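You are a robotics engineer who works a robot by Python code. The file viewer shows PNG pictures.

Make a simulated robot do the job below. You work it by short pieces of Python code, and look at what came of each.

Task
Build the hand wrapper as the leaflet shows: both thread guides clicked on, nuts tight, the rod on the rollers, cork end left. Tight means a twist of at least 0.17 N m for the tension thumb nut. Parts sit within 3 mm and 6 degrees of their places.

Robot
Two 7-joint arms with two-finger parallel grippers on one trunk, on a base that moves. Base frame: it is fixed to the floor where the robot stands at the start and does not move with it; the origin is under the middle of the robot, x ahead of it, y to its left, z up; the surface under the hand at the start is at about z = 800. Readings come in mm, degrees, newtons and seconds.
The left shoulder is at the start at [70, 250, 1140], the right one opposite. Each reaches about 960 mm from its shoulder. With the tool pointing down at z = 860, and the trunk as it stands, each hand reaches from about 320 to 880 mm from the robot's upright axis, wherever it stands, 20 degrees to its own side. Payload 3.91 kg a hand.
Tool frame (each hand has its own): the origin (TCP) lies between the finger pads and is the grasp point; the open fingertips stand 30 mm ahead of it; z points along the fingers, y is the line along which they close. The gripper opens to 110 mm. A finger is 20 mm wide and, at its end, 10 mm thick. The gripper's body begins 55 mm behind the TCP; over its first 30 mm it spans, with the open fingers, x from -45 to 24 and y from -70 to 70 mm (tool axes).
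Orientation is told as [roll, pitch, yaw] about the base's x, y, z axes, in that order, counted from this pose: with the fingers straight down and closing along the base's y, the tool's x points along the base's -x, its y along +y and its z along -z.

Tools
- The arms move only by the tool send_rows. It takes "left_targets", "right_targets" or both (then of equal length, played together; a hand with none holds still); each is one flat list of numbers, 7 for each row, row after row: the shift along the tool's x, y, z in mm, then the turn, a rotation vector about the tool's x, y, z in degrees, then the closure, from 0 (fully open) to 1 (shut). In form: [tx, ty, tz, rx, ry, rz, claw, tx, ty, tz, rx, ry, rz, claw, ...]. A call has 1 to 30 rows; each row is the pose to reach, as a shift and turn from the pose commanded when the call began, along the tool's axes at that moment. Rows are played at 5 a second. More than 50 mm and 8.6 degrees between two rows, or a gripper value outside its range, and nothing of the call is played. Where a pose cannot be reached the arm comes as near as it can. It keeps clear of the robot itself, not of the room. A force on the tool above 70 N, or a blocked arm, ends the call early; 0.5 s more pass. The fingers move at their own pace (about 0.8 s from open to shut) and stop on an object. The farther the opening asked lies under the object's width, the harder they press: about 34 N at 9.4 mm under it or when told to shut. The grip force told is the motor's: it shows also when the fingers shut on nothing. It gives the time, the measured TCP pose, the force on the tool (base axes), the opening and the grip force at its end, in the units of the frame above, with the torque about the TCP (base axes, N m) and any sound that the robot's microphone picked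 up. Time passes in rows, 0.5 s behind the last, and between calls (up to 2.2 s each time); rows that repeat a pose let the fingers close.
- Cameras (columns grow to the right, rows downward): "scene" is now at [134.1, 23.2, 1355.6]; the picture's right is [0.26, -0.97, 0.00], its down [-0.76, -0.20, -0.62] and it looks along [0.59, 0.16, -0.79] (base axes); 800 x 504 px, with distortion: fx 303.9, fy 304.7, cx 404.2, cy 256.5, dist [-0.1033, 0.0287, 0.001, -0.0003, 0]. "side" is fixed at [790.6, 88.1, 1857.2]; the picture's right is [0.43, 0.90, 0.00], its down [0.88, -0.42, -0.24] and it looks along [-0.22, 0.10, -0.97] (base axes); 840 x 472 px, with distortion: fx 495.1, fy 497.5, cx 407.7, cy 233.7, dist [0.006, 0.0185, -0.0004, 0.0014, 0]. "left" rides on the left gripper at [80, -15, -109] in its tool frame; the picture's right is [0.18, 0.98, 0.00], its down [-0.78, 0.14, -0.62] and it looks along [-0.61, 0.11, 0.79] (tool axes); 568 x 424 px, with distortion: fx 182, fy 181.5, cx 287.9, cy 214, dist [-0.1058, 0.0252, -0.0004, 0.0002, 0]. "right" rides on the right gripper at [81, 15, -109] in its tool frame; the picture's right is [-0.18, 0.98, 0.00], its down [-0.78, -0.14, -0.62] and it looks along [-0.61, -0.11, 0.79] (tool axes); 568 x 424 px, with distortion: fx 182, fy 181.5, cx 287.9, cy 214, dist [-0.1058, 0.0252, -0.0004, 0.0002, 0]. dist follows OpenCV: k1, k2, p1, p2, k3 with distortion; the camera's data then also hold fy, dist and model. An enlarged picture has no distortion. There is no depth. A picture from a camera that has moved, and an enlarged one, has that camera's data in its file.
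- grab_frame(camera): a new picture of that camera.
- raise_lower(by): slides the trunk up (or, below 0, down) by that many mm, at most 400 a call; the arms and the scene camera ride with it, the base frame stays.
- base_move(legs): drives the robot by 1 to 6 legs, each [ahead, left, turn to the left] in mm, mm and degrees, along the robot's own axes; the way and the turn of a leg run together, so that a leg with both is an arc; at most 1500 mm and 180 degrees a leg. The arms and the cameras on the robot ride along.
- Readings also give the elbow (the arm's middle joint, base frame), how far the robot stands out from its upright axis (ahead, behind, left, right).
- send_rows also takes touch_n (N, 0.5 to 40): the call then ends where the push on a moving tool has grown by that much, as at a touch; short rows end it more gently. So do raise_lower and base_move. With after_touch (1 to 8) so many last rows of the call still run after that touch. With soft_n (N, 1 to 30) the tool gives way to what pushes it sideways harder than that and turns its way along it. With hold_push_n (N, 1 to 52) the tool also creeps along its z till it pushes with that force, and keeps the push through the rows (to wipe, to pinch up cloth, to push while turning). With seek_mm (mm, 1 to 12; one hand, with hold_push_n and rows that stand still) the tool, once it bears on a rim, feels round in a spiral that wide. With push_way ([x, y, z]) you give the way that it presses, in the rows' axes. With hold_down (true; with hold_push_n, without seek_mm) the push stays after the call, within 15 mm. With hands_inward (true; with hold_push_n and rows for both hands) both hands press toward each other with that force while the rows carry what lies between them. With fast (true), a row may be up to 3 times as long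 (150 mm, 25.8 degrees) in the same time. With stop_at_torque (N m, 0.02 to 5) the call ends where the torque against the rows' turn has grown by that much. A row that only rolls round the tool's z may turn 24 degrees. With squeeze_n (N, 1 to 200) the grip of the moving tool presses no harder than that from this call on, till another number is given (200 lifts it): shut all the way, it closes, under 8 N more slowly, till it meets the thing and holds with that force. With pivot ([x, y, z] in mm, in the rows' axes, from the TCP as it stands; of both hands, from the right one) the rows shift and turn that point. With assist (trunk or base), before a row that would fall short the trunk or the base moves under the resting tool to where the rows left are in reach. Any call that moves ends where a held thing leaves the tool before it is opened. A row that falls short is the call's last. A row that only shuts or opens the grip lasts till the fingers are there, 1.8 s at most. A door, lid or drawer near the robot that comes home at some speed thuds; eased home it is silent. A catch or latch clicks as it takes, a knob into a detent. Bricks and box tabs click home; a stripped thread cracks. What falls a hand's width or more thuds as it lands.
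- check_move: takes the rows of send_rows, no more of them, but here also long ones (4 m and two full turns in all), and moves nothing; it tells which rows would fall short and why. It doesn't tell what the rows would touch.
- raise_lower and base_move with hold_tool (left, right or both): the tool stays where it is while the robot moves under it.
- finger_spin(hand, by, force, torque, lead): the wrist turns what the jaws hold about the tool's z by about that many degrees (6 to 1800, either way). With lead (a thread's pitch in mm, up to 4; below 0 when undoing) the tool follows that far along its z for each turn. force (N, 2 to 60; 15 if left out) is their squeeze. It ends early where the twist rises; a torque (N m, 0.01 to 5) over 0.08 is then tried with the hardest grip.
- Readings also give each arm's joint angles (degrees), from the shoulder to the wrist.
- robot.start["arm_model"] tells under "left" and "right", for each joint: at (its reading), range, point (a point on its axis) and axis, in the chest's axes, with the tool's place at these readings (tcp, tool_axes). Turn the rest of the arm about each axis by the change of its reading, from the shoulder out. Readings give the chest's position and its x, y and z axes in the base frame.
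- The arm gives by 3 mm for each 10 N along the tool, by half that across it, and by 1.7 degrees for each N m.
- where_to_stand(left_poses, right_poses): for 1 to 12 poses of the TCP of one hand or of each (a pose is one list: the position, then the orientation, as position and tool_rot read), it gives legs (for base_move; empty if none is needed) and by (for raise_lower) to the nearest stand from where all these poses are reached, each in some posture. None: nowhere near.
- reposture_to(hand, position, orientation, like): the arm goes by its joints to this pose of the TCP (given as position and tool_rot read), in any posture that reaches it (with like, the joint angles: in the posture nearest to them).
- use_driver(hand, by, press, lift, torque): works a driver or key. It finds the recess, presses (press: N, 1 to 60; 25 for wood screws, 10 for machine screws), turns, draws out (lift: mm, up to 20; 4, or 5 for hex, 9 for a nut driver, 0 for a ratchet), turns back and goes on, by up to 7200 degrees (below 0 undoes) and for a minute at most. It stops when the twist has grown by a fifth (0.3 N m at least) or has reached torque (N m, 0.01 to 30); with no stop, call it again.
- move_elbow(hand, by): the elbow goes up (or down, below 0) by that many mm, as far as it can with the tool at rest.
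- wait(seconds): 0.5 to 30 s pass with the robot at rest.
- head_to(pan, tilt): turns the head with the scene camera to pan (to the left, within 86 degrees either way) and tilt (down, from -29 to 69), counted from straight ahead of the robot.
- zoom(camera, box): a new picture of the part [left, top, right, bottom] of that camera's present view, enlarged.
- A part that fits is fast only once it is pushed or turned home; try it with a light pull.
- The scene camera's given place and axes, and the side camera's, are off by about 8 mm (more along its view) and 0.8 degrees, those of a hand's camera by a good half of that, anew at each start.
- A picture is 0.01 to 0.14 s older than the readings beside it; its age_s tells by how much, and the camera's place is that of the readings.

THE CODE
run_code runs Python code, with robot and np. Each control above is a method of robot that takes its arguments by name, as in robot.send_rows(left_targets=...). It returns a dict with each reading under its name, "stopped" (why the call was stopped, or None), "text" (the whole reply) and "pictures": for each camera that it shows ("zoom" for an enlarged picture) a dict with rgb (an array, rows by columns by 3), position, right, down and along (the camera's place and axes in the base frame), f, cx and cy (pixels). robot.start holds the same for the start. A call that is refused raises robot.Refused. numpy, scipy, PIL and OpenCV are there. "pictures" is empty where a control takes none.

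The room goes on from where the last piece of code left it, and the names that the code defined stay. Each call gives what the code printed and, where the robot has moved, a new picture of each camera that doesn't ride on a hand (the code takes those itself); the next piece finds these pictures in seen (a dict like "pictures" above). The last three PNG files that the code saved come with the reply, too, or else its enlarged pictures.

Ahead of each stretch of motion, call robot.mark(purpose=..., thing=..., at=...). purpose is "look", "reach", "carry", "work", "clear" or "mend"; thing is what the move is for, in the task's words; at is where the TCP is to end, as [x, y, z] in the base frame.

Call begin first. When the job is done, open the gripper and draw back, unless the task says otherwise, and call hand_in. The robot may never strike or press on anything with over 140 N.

Request:
begin()

```text
The code runs in /workdir/runs/start0.
clock: 0.0
left_position: [508.9, 484.3, 1124.6]
left_tool_rot: [-0.1, 0.0, 0.2]
left_ft_force: [0.1, 0.9, 0.3]
left_wrist_torque: [-0.02, 0.0, -0.01]
left_grip_width: 110.3
left_grip_force: 0.1
left_joint angles: [94.4, 73.1, -68.1, 100.5, 96.4, -115.3, 29.3]
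left_elbow: [204.7, 626.7, 1157.2]
right_position: [575.8, -42.9, 1084.3]
right_tool_rot: [-0.1, 0.1, 0.0]
right_ft_force: [0.3, 0.3, 1.1]
right_wrist_torque: [-0.02, 0.01, 0.01]
right_grip_width: 110.1
right_grip_force: 0.0
right_joint angles: [88.5, 19.7, -67.4, 93.2, -90.4, 112.1, -106.9]
right_elbow: [454.2, -366.1, 1136.1]
trunk travel left (down, up): [-575.0, 365.0]
robot x, y, heading: [-3.0, -1.0, -0.2]
stands out: [626.0, 290.0, 703.0, 444.0]
chest position: [6.5, 1.4, 1139.1]
chest axes: [[1.0, 0.0, -0.0038], [0.0, 1.0, -0.0015], [0.0038, 0.0015, 1.0]]
head pan, tilt: [15.0, 51.8]
at 0 s; pictures: scene, side
```

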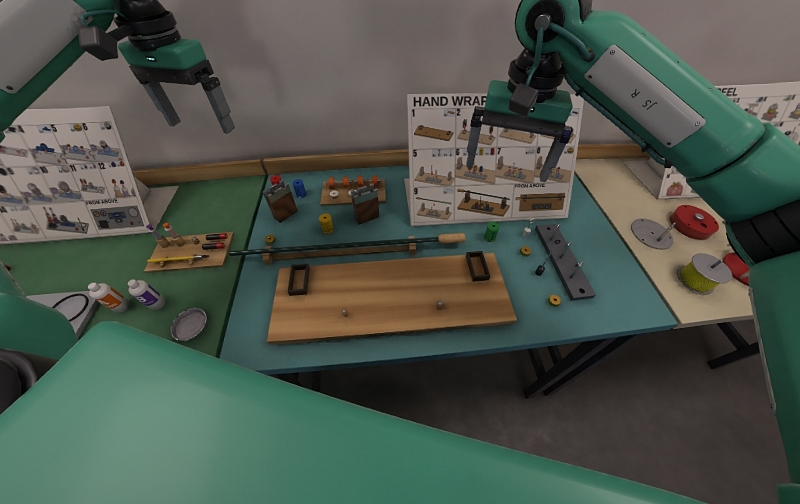

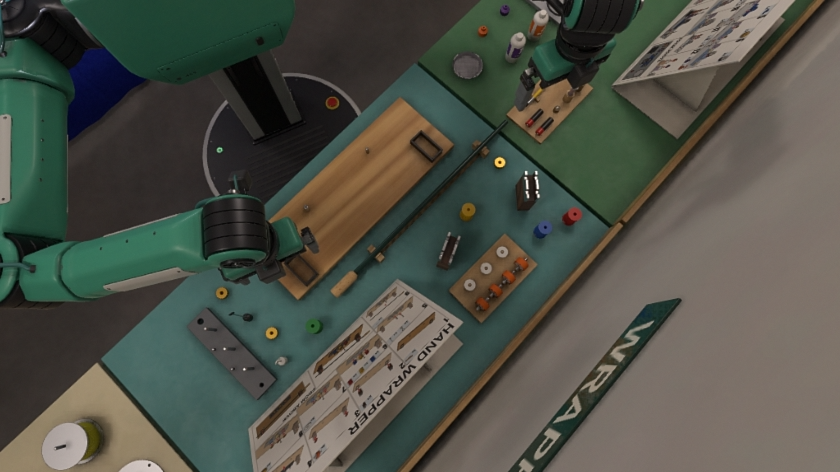

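```python
from PIL import Image
import os
def save(pic,name):
    Image.fromarray(np.asarray(pic['rgb']).astype(np.uint8)).save(name)
print(robot.start.keys())
r=robot.zoom(camera='scene',box=[400,85,590,230])
z=r['pictures']['zoom']; print(z.keys(), z['rgb'].shape)
save(z,'z1.png')
r=robot.zoom(camera='side',box=[240,270,470,472])
save(r['pictures']['zoom'],'z2.png')
r=robot.grab_frame(camera='right')
print(r['pictures'].keys())
save(r['pictures']['right'],'z3.png')
```

```text
dict_keys(['stopped', 'text', 'clock', 'left_position', 'left_tool_rot', 'left_ft_force', 'left_wrist_torque', 'left_grip_width', 'left_grip_force', 'left_joint angles', 'left_elbow', 'right_position', 'right_tool_rot', 'right_ft_force', 'right_wrist_torque', 'right_grip_width', 'right_grip_force', 'right_joint angles', 'right_elbow', 'trunk travel left (down, up)', 'robot x, y, heading', 'stands out', 'chest position', 'chest axes', 'head pan, tilt', 'pictures', 'arm_model'])
dict_keys(['position', 'right', 'down', 'along', 'f', 'cx', 'cy', 'age_s', 'rgb']) (506, 800, 3)
dict_keys(['right'])
at 0 s; pictures: z1.png, z2.png, z3.png
```

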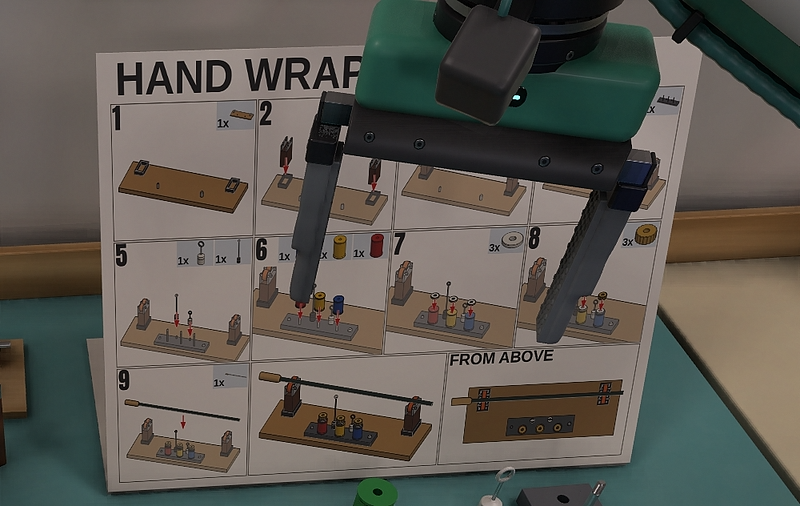

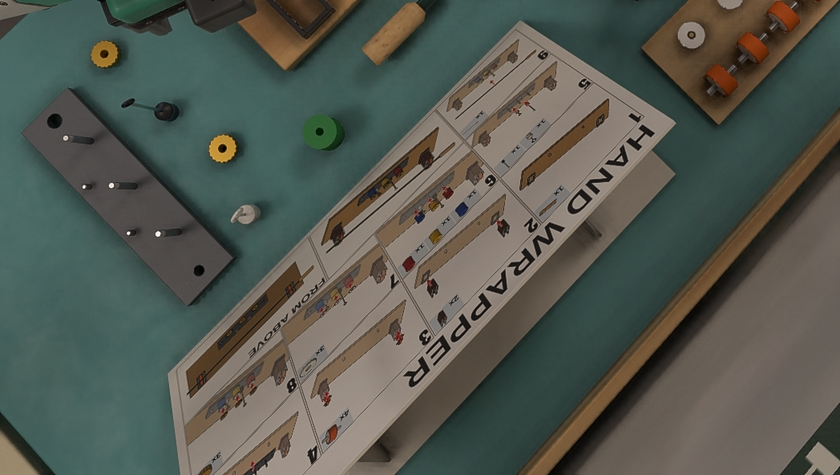

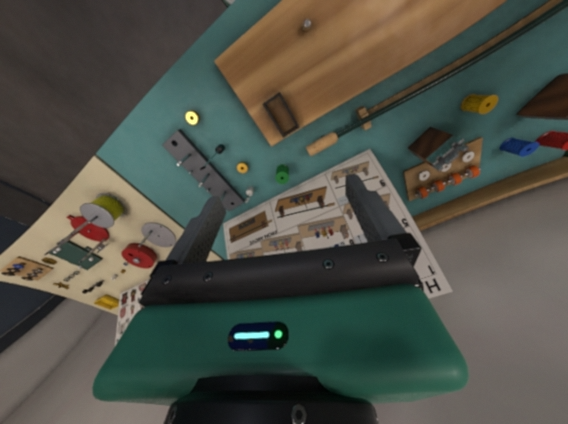

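```python
def zm(cam,box,name=None):
    r=robot.zoom(camera=cam,box=list(map(float,box)))
    z=r['pictures']['zoom']
    if name: save(z,name)
    return z
z=zm('scene',[405,105,495,162],'z1.png')
z=zm('scene',[410,145,500,202],'z2.png')
z=zm('scene',[450,175,520,220],'z3.png')
```

```text
at 0 s; pictures: z1.png, z2.png, z3.png
```

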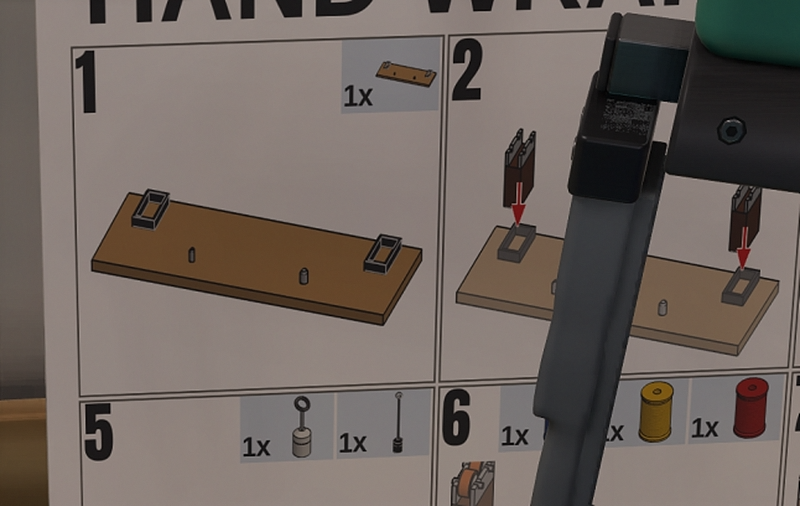

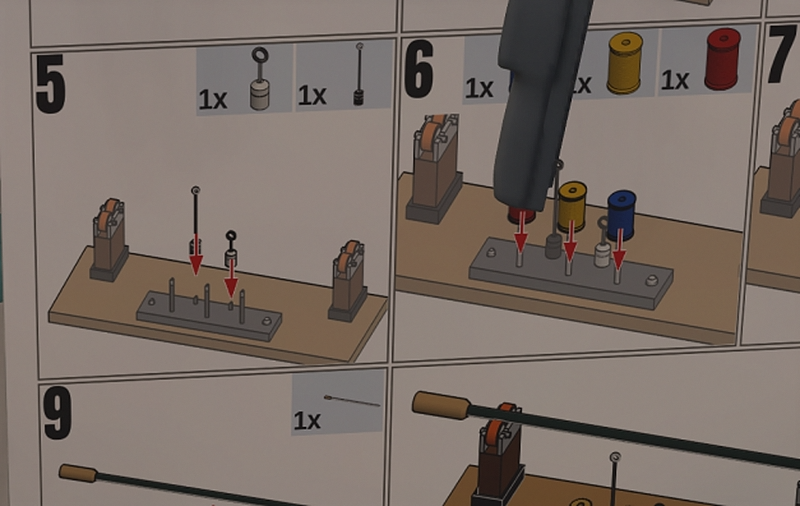

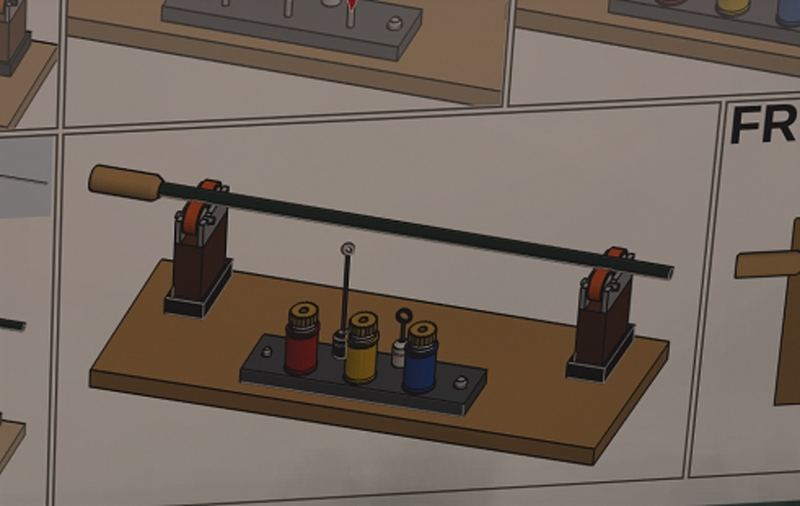

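```python
z=zm('scene',[508,172,578,218],'z1.png')
z=zm('scene',[490,140,578,192],'z2.png')
z=zm('scene',[490,100,582,158],'z3.png')
```

```text
at 0 s; pictures: z1.png, z2.png, z3.png
```

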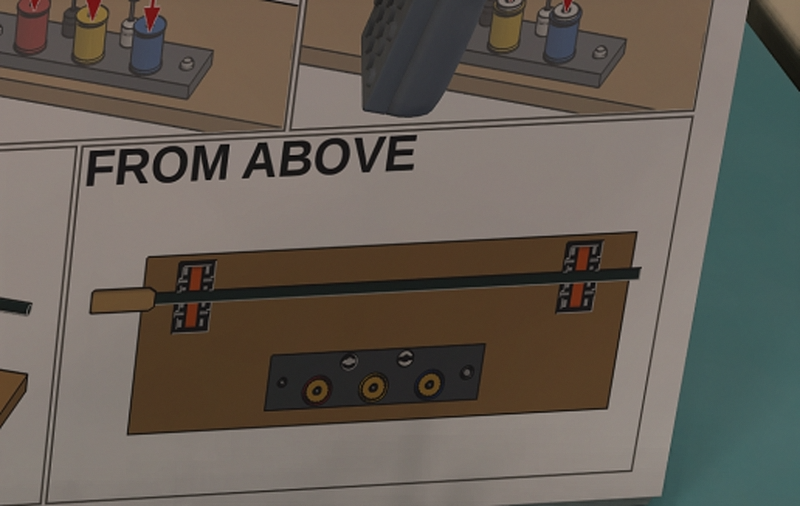

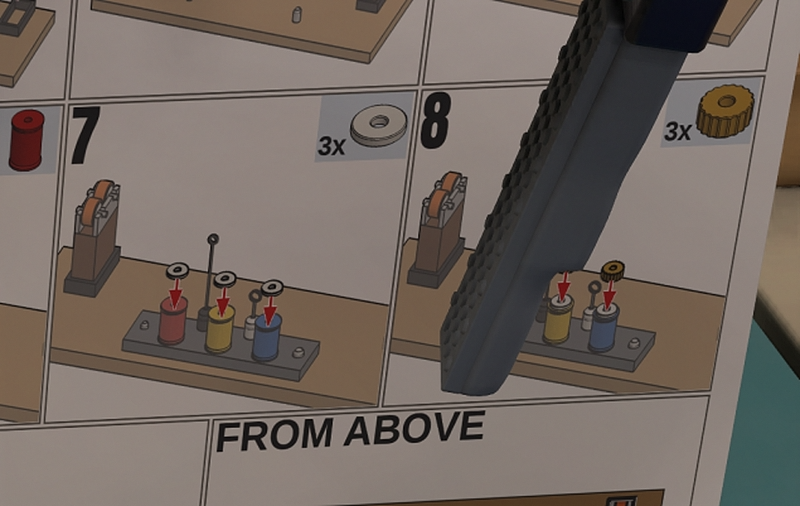

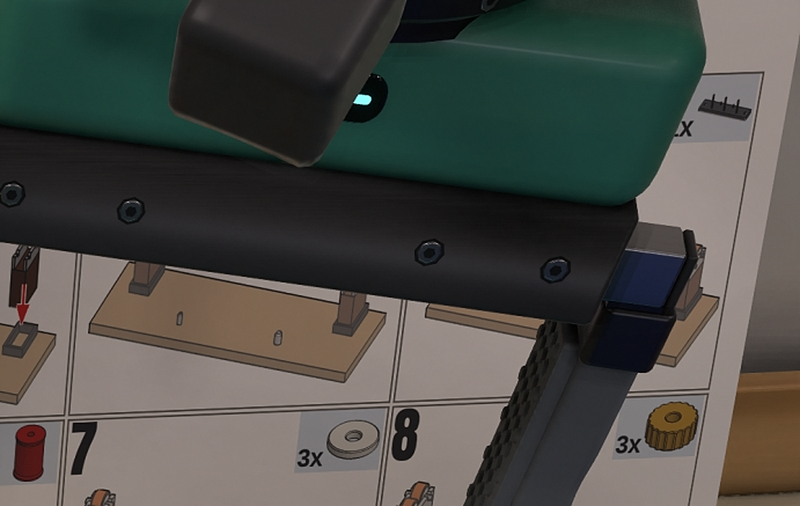

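```python
import cv2
z=zm('side',[235,300,440,472])
save(z,'z1.png')
z=zm('side',[245,380,385,472])
save(z,'z2.png')
z=zm('side',[300,330,420,420])
save(z,'z3.png')
```

```text
at 0 s; pictures: z1.png, z2.png, z3.png
```

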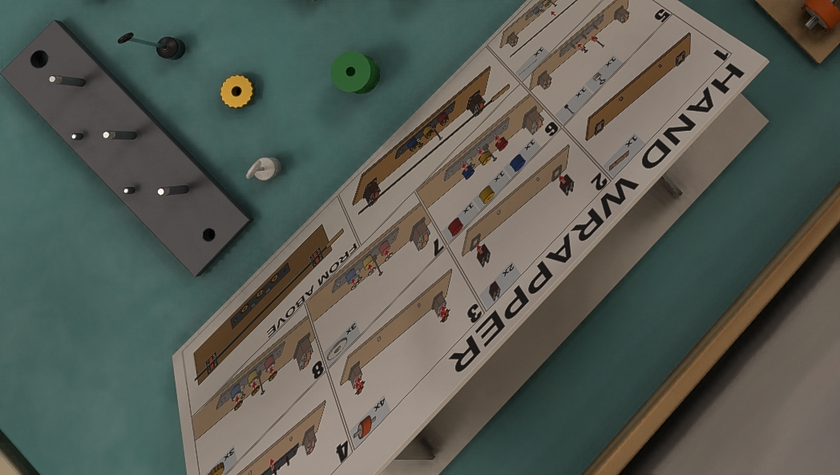

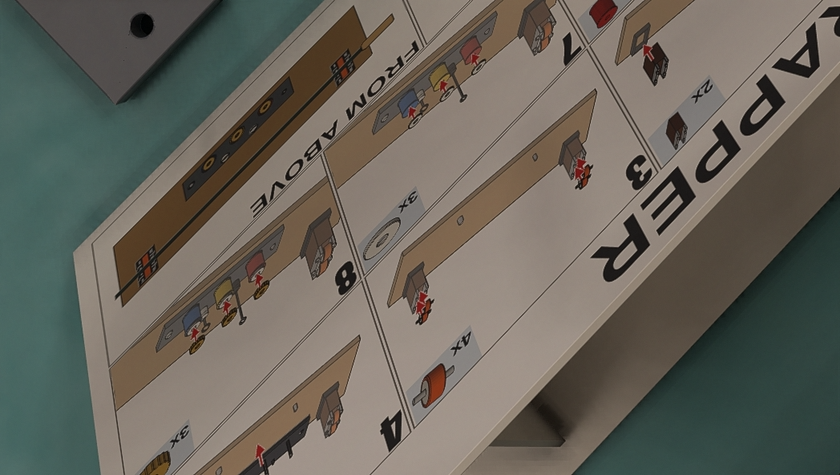

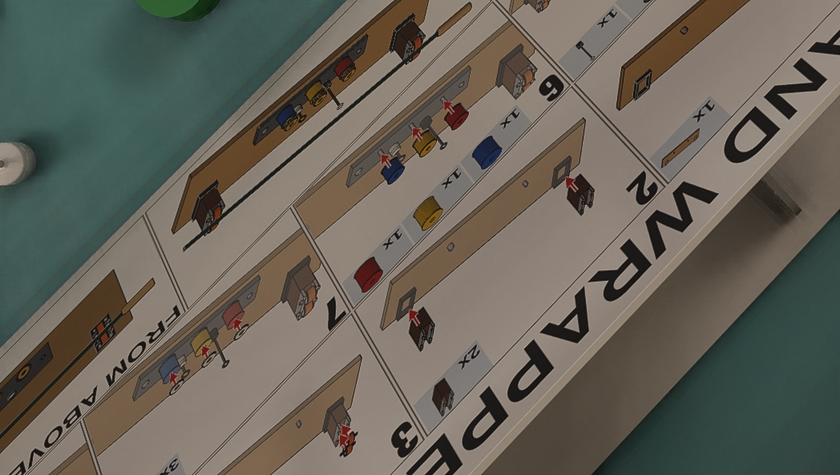

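```python
z=zm('scene',[255,160,395,248],'z1.png')
z=zm('scene',[470,210,610,312],'z2.png')
z=zm('scene',[220,215,530,350],'z3.png')
```

```text
at 0 s; pictures: z1.png, z2.png, z3.png
```

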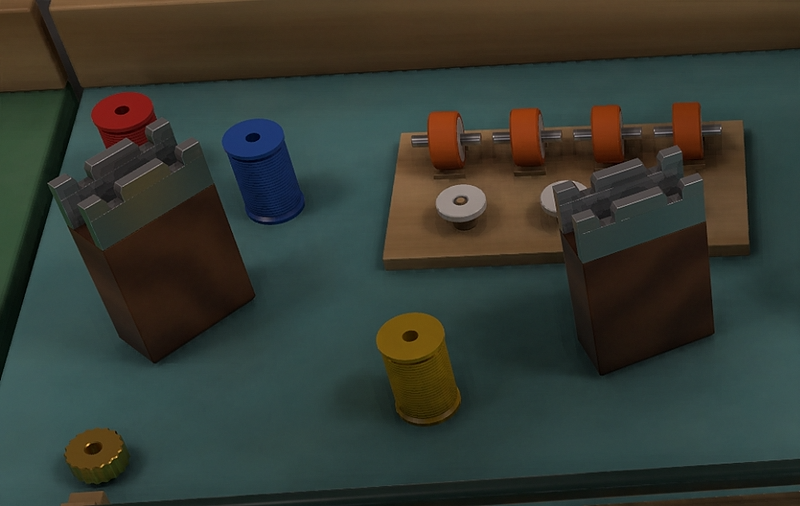

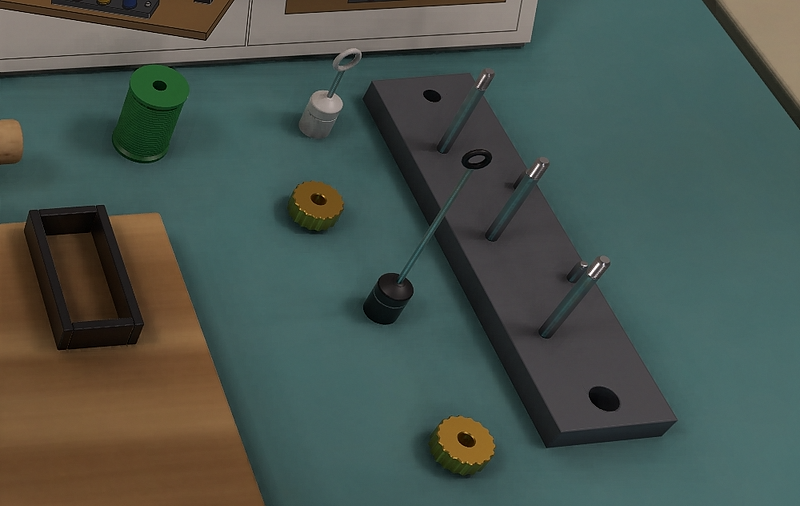

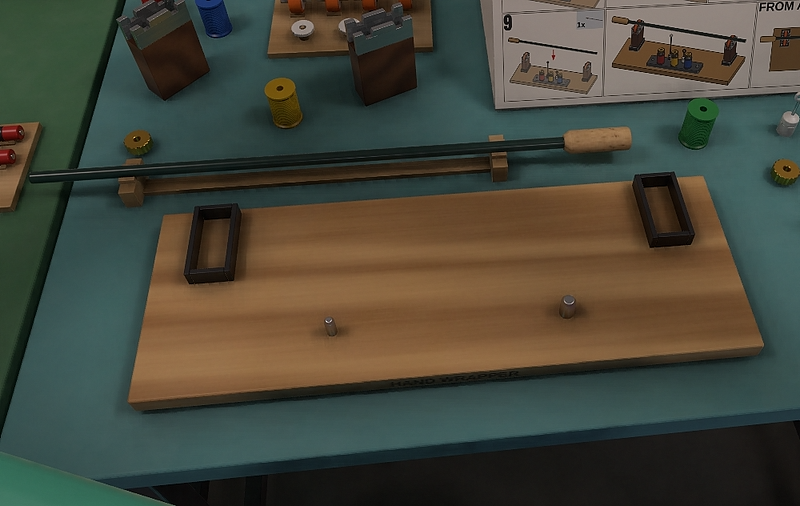

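```python
z=zm('side',[425,220,565,330],'z1.png')
z=zm('side',[470,140,610,250],'z2.png')
z=zm('side',[175,275,335,405],'z3.png')
```

```text
at 0 s; pictures: z1.png, z2.png, z3.png
```

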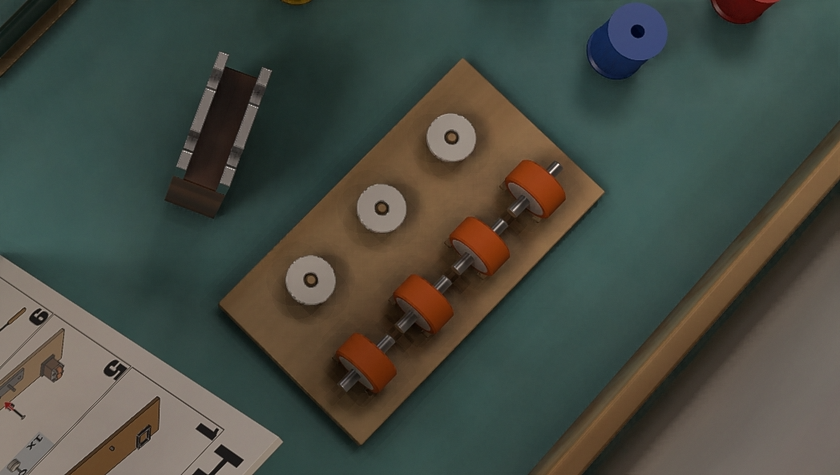

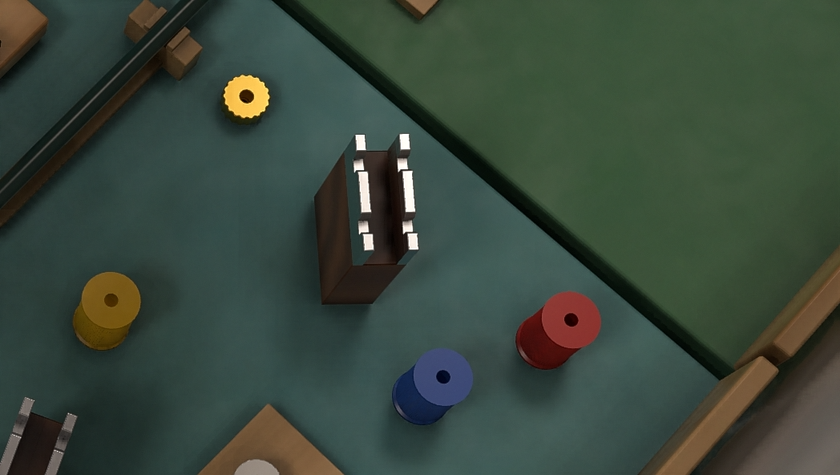

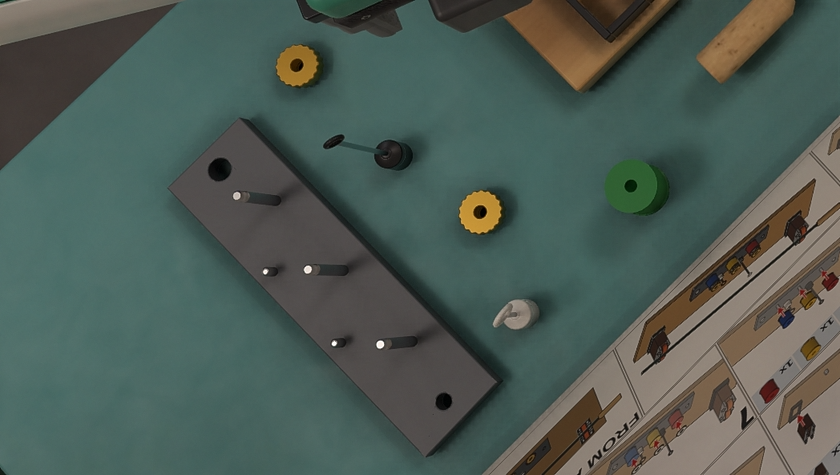

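```python
from scipy.spatial.transform import Rotation as Rot
from scipy.optimize import least_squares
np.set_printoptions(precision=2,suppress=True,linewidth=160)
Z={}
def zoom(id,cam,box,name=None):
    z=zm(cam,box,name); z['cam']=cam; Z[id]=z; return z
def camR(p): return np.array([p['right'],p['down'],p['along']],float).T
def ray(p,uv):
    uv=np.array(uv,float)
    if p.get('dist') is not None:
        K=np.array([[p['f'],0,p['cx']],[0,p.get('fy',p['f']),p['cy']],[0,0,1]])
        xy=cv2.undistortPointsIter(uv.reshape(1,1,2),K,np.array(p['dist'],float),None,None,(cv2.TERM_CRITERIA_COUNT|cv2.TERM_CRITERIA_EPS,100,1e-9)).ravel()
    else:
        xy=(uv-[p['cx'],p['cy']])/p['f']
    d=camR(p)@np.array([xy[0],xy[1],1]); return np.array(p['position'],float),d/np.linalg.norm(d)
def tri(rays):
    A=np.zeros((3,3));b=np.zeros(3)
    for o,d in rays:
        M=np.eye(3)-np.outer(d,d);A+=M;b+=M@o
    x=np.linalg.solve(A,b)
    return x,[round(float(np.linalg.norm(np.cross(x-o,d))),1) for o,d in rays]
def onz(r,z):
    o,d=r; return o+d*(z-o[2])/d[2]
zoom('A','scene',[255,160,395,248]);zoom('B','scene',[470,210,610,312]);zoom('C','scene',[220,215,530,350])
zoom('D','side',[425,220,565,330]);zoom('E','side',[470,140,610,250]);zoom('F','side',[175,275,335,405])
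for k in 'AD': print({a:b for a,b in Z[k].items() if a!='rgb'})
print({a:b for a,b in robot.start['pictures']['scene'].items() if a!='rgb'})
obs={
'red':[('A',122,110),('E',571,320)],
'blue':[('A',253,138),('E',443,377)],
'yellow':[('A',410,336),('E',111,300)],
'nut1':[('A',93,449),('E',246,96)],
'w1':[('A',460,200),('D',451,137)],
'green':[('B',160,86),('F',630,186)],
'nut2':[('B',319,199),('F',480,212)],
'nut3':[('B',466,440),('F',297,65)],
'pbig':[('B',604,398),('F',219,169)],
'psmall':[('B',432,96),('F',444,401)],
's_small':[('B',489,73),('F',380,344)],
's_mid':[('B',544,161),('F',308,270)],
's_big':[('B',604,260),('F',237,196)],
'gp_big':[('B',583,264),('F',266,272)],
}
for k,v in obs.items():
    print(k,*tri([ray(Z[i],(u,w)) for i,u,w in v]))
zoom('G','side',[340,85,480,185],'z1.png')
zoom('H','side',[255,185,395,305],'z2.png')
zoom('I','side',[440,110,520,170],'z3.png')
```

```text
{'position': array([ 134.1,   23.2, 1355.6]), 'right': array([ 0.26, -0.97,  0.  ]), 'down': array([-0.76, -0.2 , -0.62]), 'along': array([ 0.59,  0.16, -0.79]), 'f': 1673.4, 'cx': 850.6, 'cy': 550.8, 'age_s': 0.13, 'cam': 'scene'}
{'position': array([ 790.6,   88.1, 1857.2]), 'right': array([0.43, 0.9 , 0.  ]), 'down': array([ 0.88, -0.42, -0.24]), 'along': array([-0.22,  0.1 , -0.97]), 'f': 2147.3, 'cx': 42.0, 'cy': 58.9, 'age_s': 0.11, 'cam': 'side'}
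{'position': array([ 134.1,   23.2, 1355.6]), 'right': array([ 0.26, -0.97,  0.  ]), 'down': array([-0.76, -0.2 , -0.62]), 'along': array([ 0.59,  0.16, -0.79]), 'f': 303.9, 'cx': 404.2, 'cy': 256.5, 'fy': 304.7, 'dist': array([-0.1 ,  0.03,  0.  , -0.  ,  0.  ]), 'model': 'radial', 'age_s': 0.13}
red [679.76 529.86 854.69] [0.3, 0.3]
blue [677.98 460.21 853.71] [0.4, 0.4]
yellow [574.83 333.11 854.72] [0.8, 0.8]
nut1 [501.96 451.03 827.95] [0.2, 0.2]
w1 [682.93 360.41 834.02] [1.1, 1.1]
green [655.53 -55.41 850.55] [3.8, 3.8]
nut2 [ 629.32 -140.2   821.97] [4.5, 4.5]
nut3 [ 508.84 -202.96  823.01] [5.3, 5.3]
pbig [ 545.64 -261.94  823.57] [5.9, 5.9]
psmall [ 715.3  -195.33  820.96] [4.8, 4.8]
s_small [ 678.54 -199.81  875.32] [4.9, 4.9]
s_mid [ 627.4  -220.18  876.13] [5.1, 5.1]
s_big [ 575.65 -240.24  876.89] [5.4, 5.4]
gp_big [ 611.46 -254.72  832.69] [5.6, 5.6]
at 0 s; pictures: z1.png, z2.png, z3.png
```

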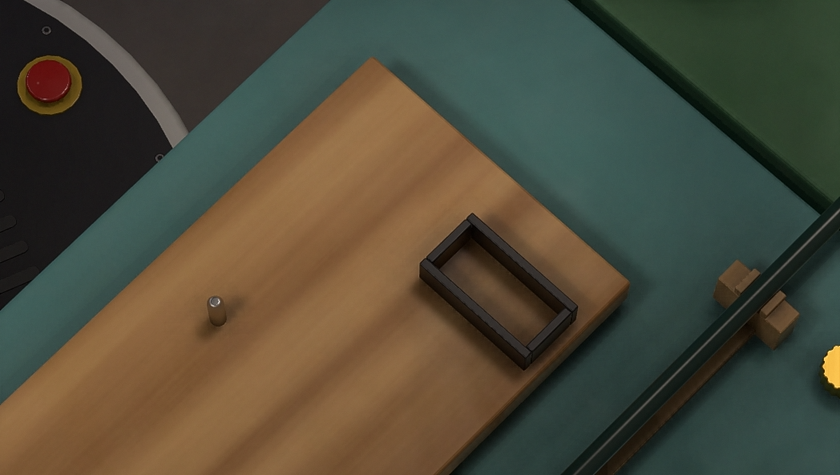

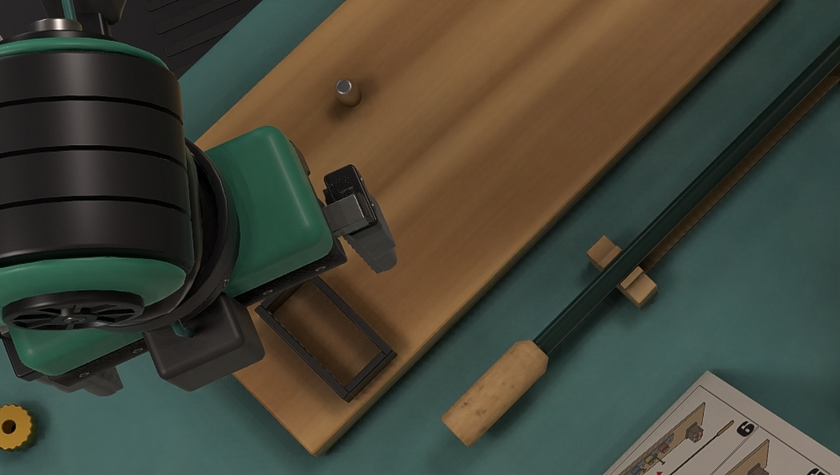

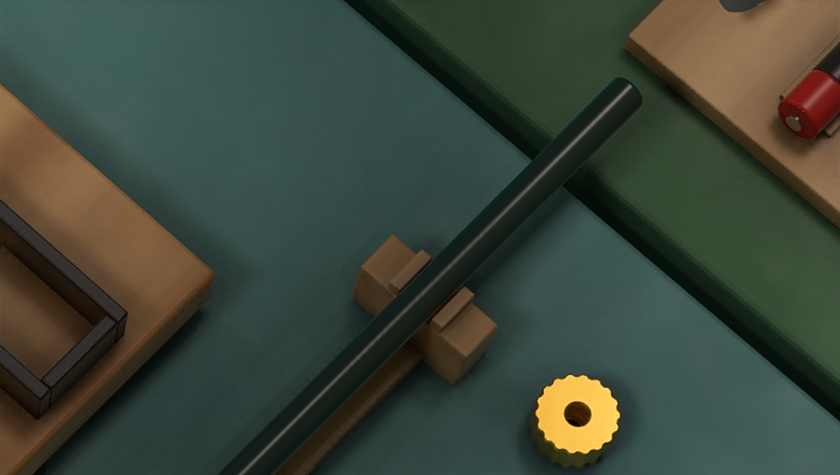

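```python
np.set_printoptions(precision=4,suppress=True,linewidth=160)
print({a:b for a,b in Z['A'].items() if a!='rgb'})
print(robot.start['left_position'],robot.start['left_tool_rot'],robot.start['right_position'],robot.start['right_tool_rot'])
np.set_printoptions(precision=2,suppress=True,linewidth=160)
r=robot.grab_frame(camera='left'); save(r['pictures']['left'],'z1.png')
print(r['text'])
zoom('R1','right',[155,100,305,215],'z2.png')
zoom('R2','right',[395,65,568,205],'z3.png')
print(Z['R1']['rgb'].shape)
print(robot.start['arm_model'])
```

```text
{'position': array([ 134.1,   23.2, 1355.6]), 'right': array([ 0.2594, -0.9658,  0.0005]), 'down': array([-0.761 , -0.2047, -0.6156]), 'along': array([ 0.5946,  0.1594, -0.7881]), 'f': 1673.4, 'cx': 850.6, 'cy': 550.8, 'age_s': 0.13, 'cam': 'scene'}
[508.9, 484.3, 1124.6] [-0.1, 0.0, 0.2] [575.8, -42.9, 1084.3] [-0.1, 0.1, 0.0]
taken
(421, 568, 3)
{'left': {'at': [94.42, 73.06, -68.08, 100.52, 96.39, -115.27, 29.29], 'range': [[-66.0, 170.0], [-23.0, 147.0], [-147.0, 147.0], [2.0, 144.0], [-164.0, 164.0], [-115.0, 115.0], [-172.0, 172.0]], 'point': [[65.7, 172.7, 0.8], [65.7, 248.3, 1.0], [100.5, 363.1, 4.0], [198.9, 625.5, 19.8], [300.9, 591.1, 73.0], [498.9, 480.1, 181.6], [499.3, 480.2, 126.6]], 'axis': [[0.0, -1.0, -0.0015], [-0.0809, -0.0015, 0.9967], [-0.2905, -0.9566, -0.025], [0.4311, -0.1075, -0.8959], [-0.7869, 0.4411, -0.4315], [-0.4868, -0.8735, -0.0052], [-0.007, -0.002, 1.0]], 'slides': [False, False, False, False, False, False, False], 'tcp': [500.3, 480.5, -8.4], 'tool_axes': [[-1.0, -0.0028, -0.007], [-0.0028, 1.0, 0.002], [0.007, 0.002, -1.0]]}, 'right': {'at': [88.5, 19.68, -67.37, 93.15, -90.4, 112.09, -106.91], 'range': [[-66.0, 170.0], [-23.0, 147.0], [-147.0, 147.0], [2.0, 144.0], [-164.0, 164.0],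 [-115.0, 115.0], [-172.0, 172.0]], 'point': [[65.7, -176.1, 0.3], [65.7, -251.7, 0.2], [178.6, -292.1, -2.4], [448.6, -369.0, -0.8], [499.4, -269.9, 44.1], [566.6, -47.1, 139.6], [566.9, -47.0, 84.6]], 'axis': [[0.0, -1.0, -0.0015], [-0.0223, 0.0015, -0.9998], [0.9414, -0.3367, -0.0215], [-0.1089, -0.3636, 0.9252], [0.2671, 0.8858, 0.3796], [-0.9567, 0.291, -0.0058], [0.0066, 0.0019, -1.0]], 'slides': [False, False, False, False, False, False, False], 'tcp': [567.8, -46.7, -50.4], 'tool_axes': [[-1.0, 0.0001, -0.0066], [0.0001, 1.0, 0.0019], [0.0066, 0.0019, -1.0]]}}
at 0 s; pictures: z1.png, z2.png, z3.png
```

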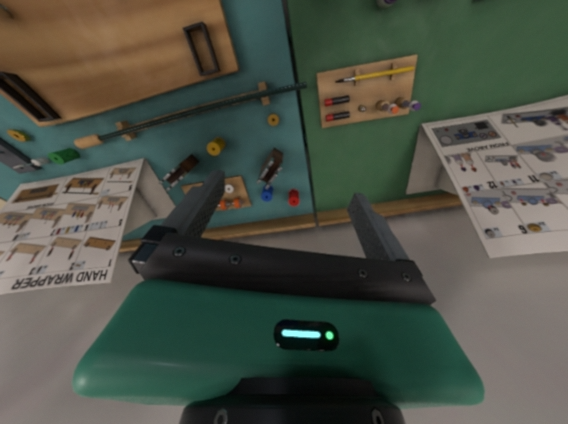

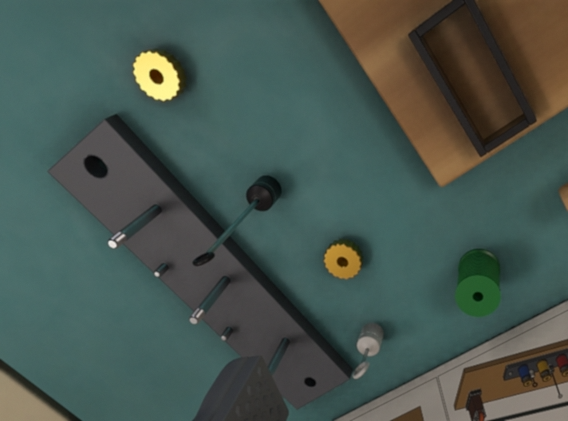

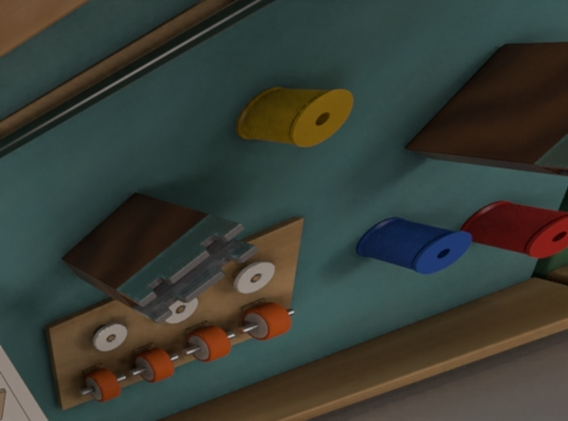

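```python
def zoom(id,cam,box,name=None,s=None):
    z=dict(zm(cam,box)); z['cam']=cam
    if s is None: s=1.5 if cam in('left','right') else 1
    if s!=1:
        h,w=z['rgb'].shape[:2]
        z['rgb']=cv2.resize(np.asarray(z['rgb']),None,fx=s,fy=s,interpolation=cv2.INTER_CUBIC)
        z['f']*=s; z['cx']=(z['cx']+.5)*s-.5; z['cy']=(z['cy']+.5)*s-.5
    Z[id]=z
    if name: save(z,name)
    return z
zoom('L1','left',[195,75,325,215],'z1.png')
zoom('L2','left',[150,5,290,110],'z2.png')
zoom('L3','left',[0,60,150,190],'z3.png')
```

```text
at 0 s; pictures: z1.png, z2.png, z3.png
```

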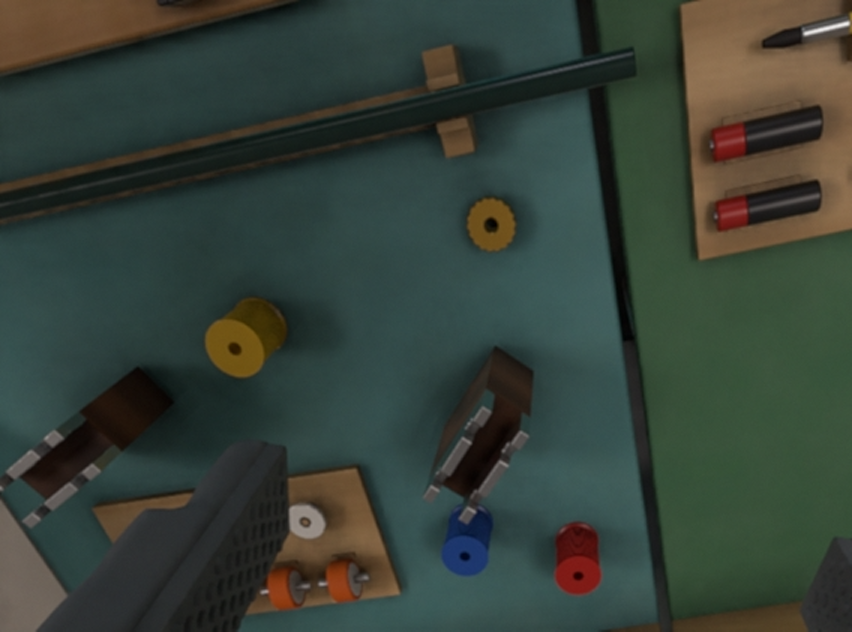

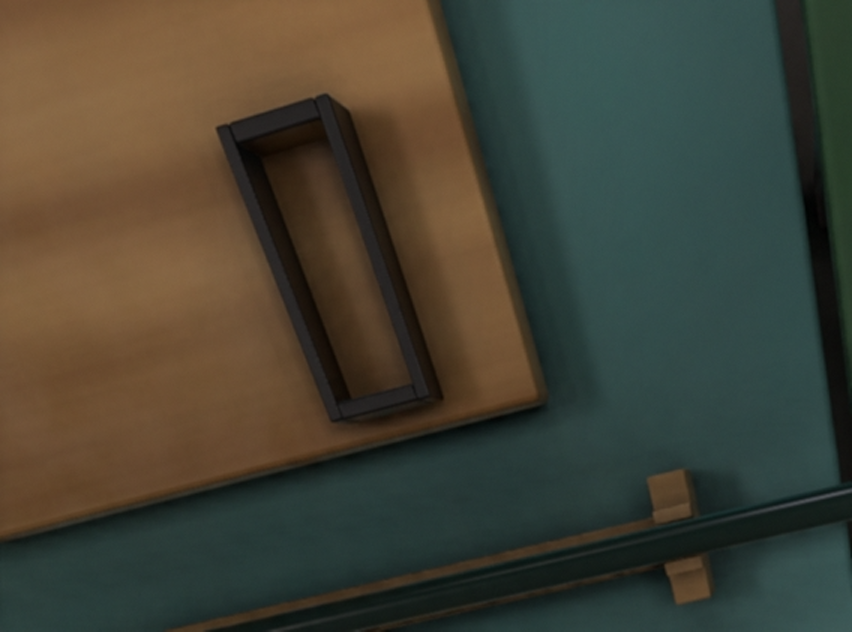

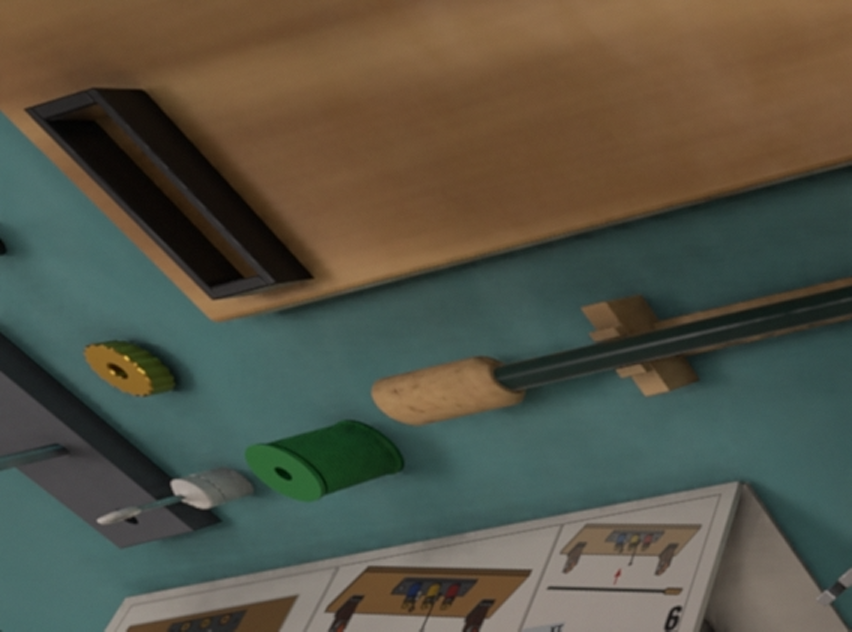

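```python
zoom('R3','right',[205,5,345,160],'z1.png')
zoom('S1','scene',[260,250,370,350],'z2.png')
zoom('S2','scene',[410,235,530,335],'z3.png')
```

```text
at 0 s; pictures: z1.png, z2.png, z3.png
```

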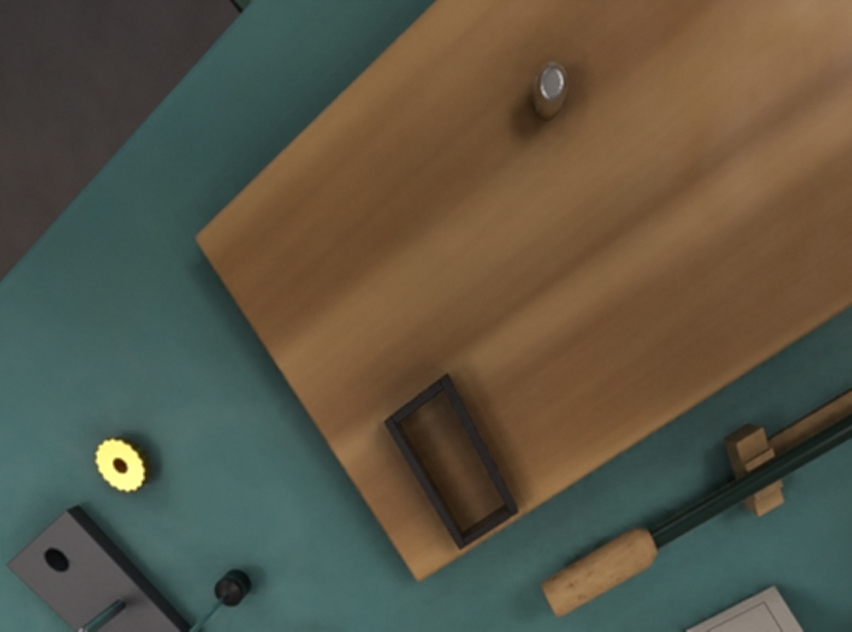

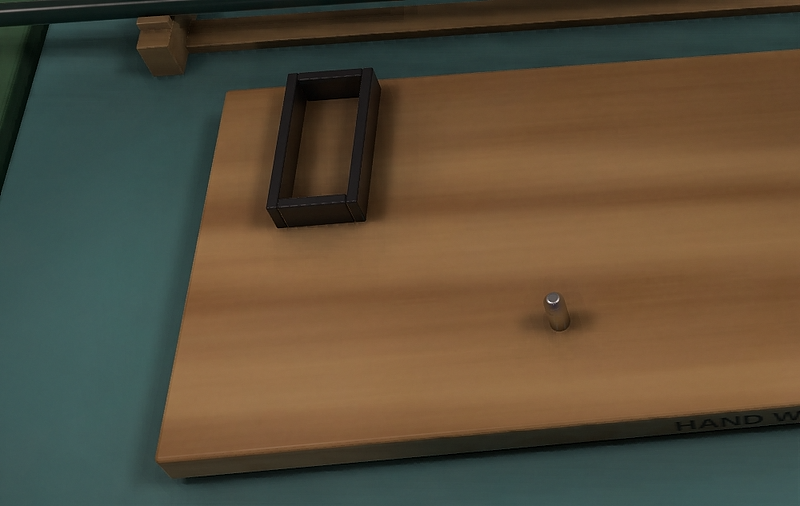

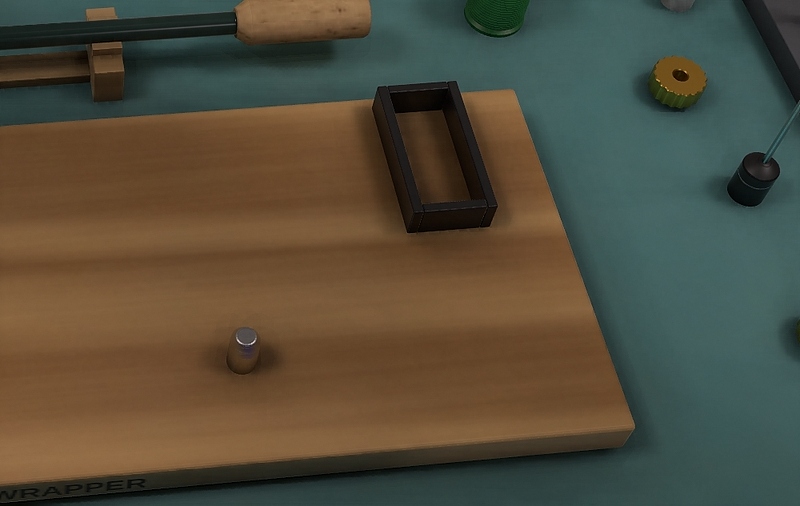

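```python
zoom('Lg','left',[140,160,440,330],'z1.png')
zoom('Rg','right',[140,160,440,330],'z2.png')
zoom('Sg','scene',[455,85,595,190],'z3.png')
```

```text
at 0 s; pictures: z1.png, z2.png, z3.png
```

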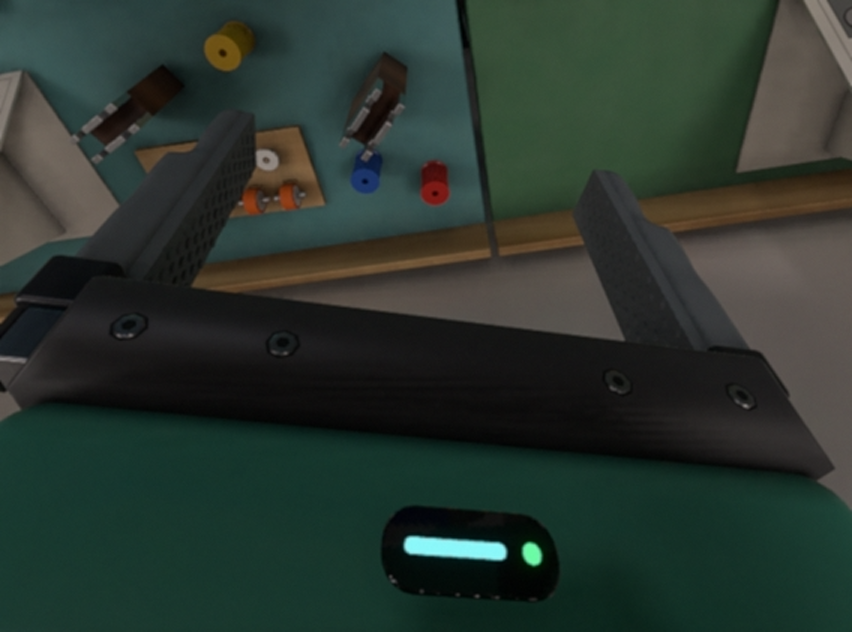

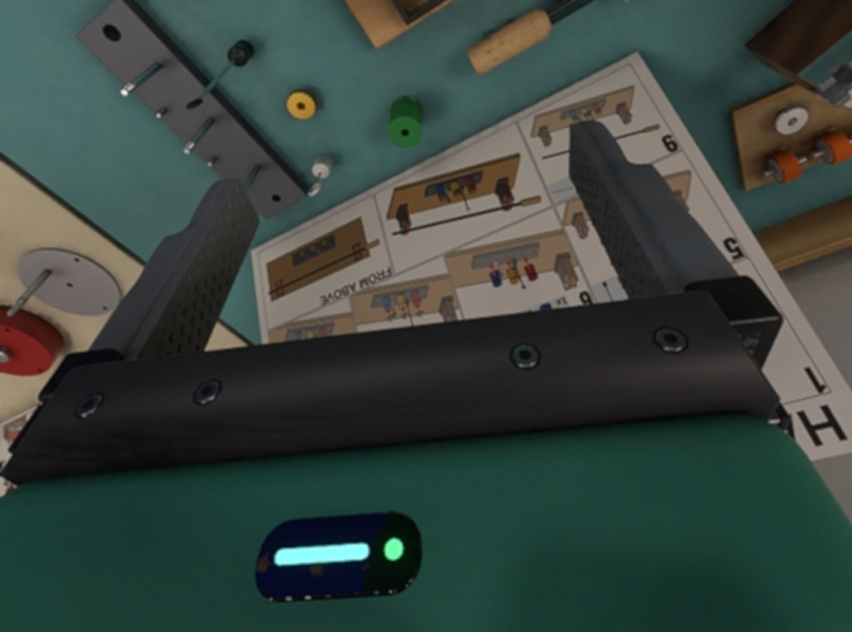

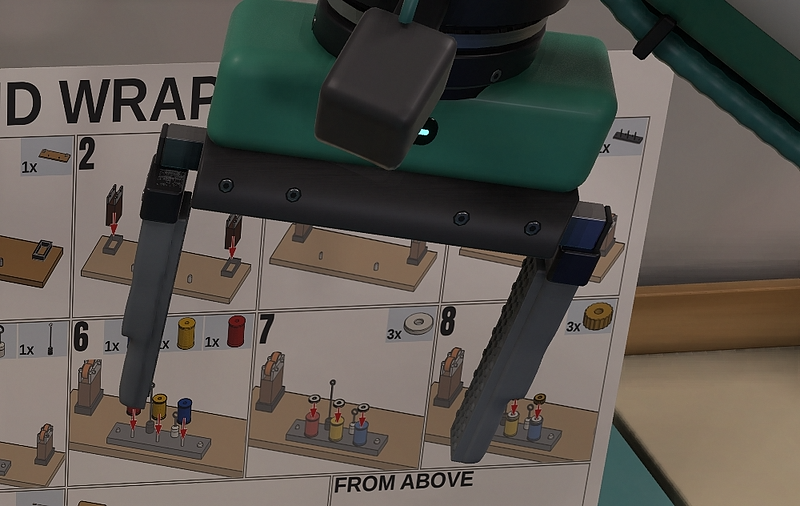

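```python
zoom('Sgl','scene',[110,35,250,140],'z1.png')
zoom('Dgl','side',[495,20,625,125],'z2.png')
zoom('R1','right',[155,100,305,215],'z3.png')
```

```text
at 0 s; pictures: z1.png, z2.png, z3.png
```

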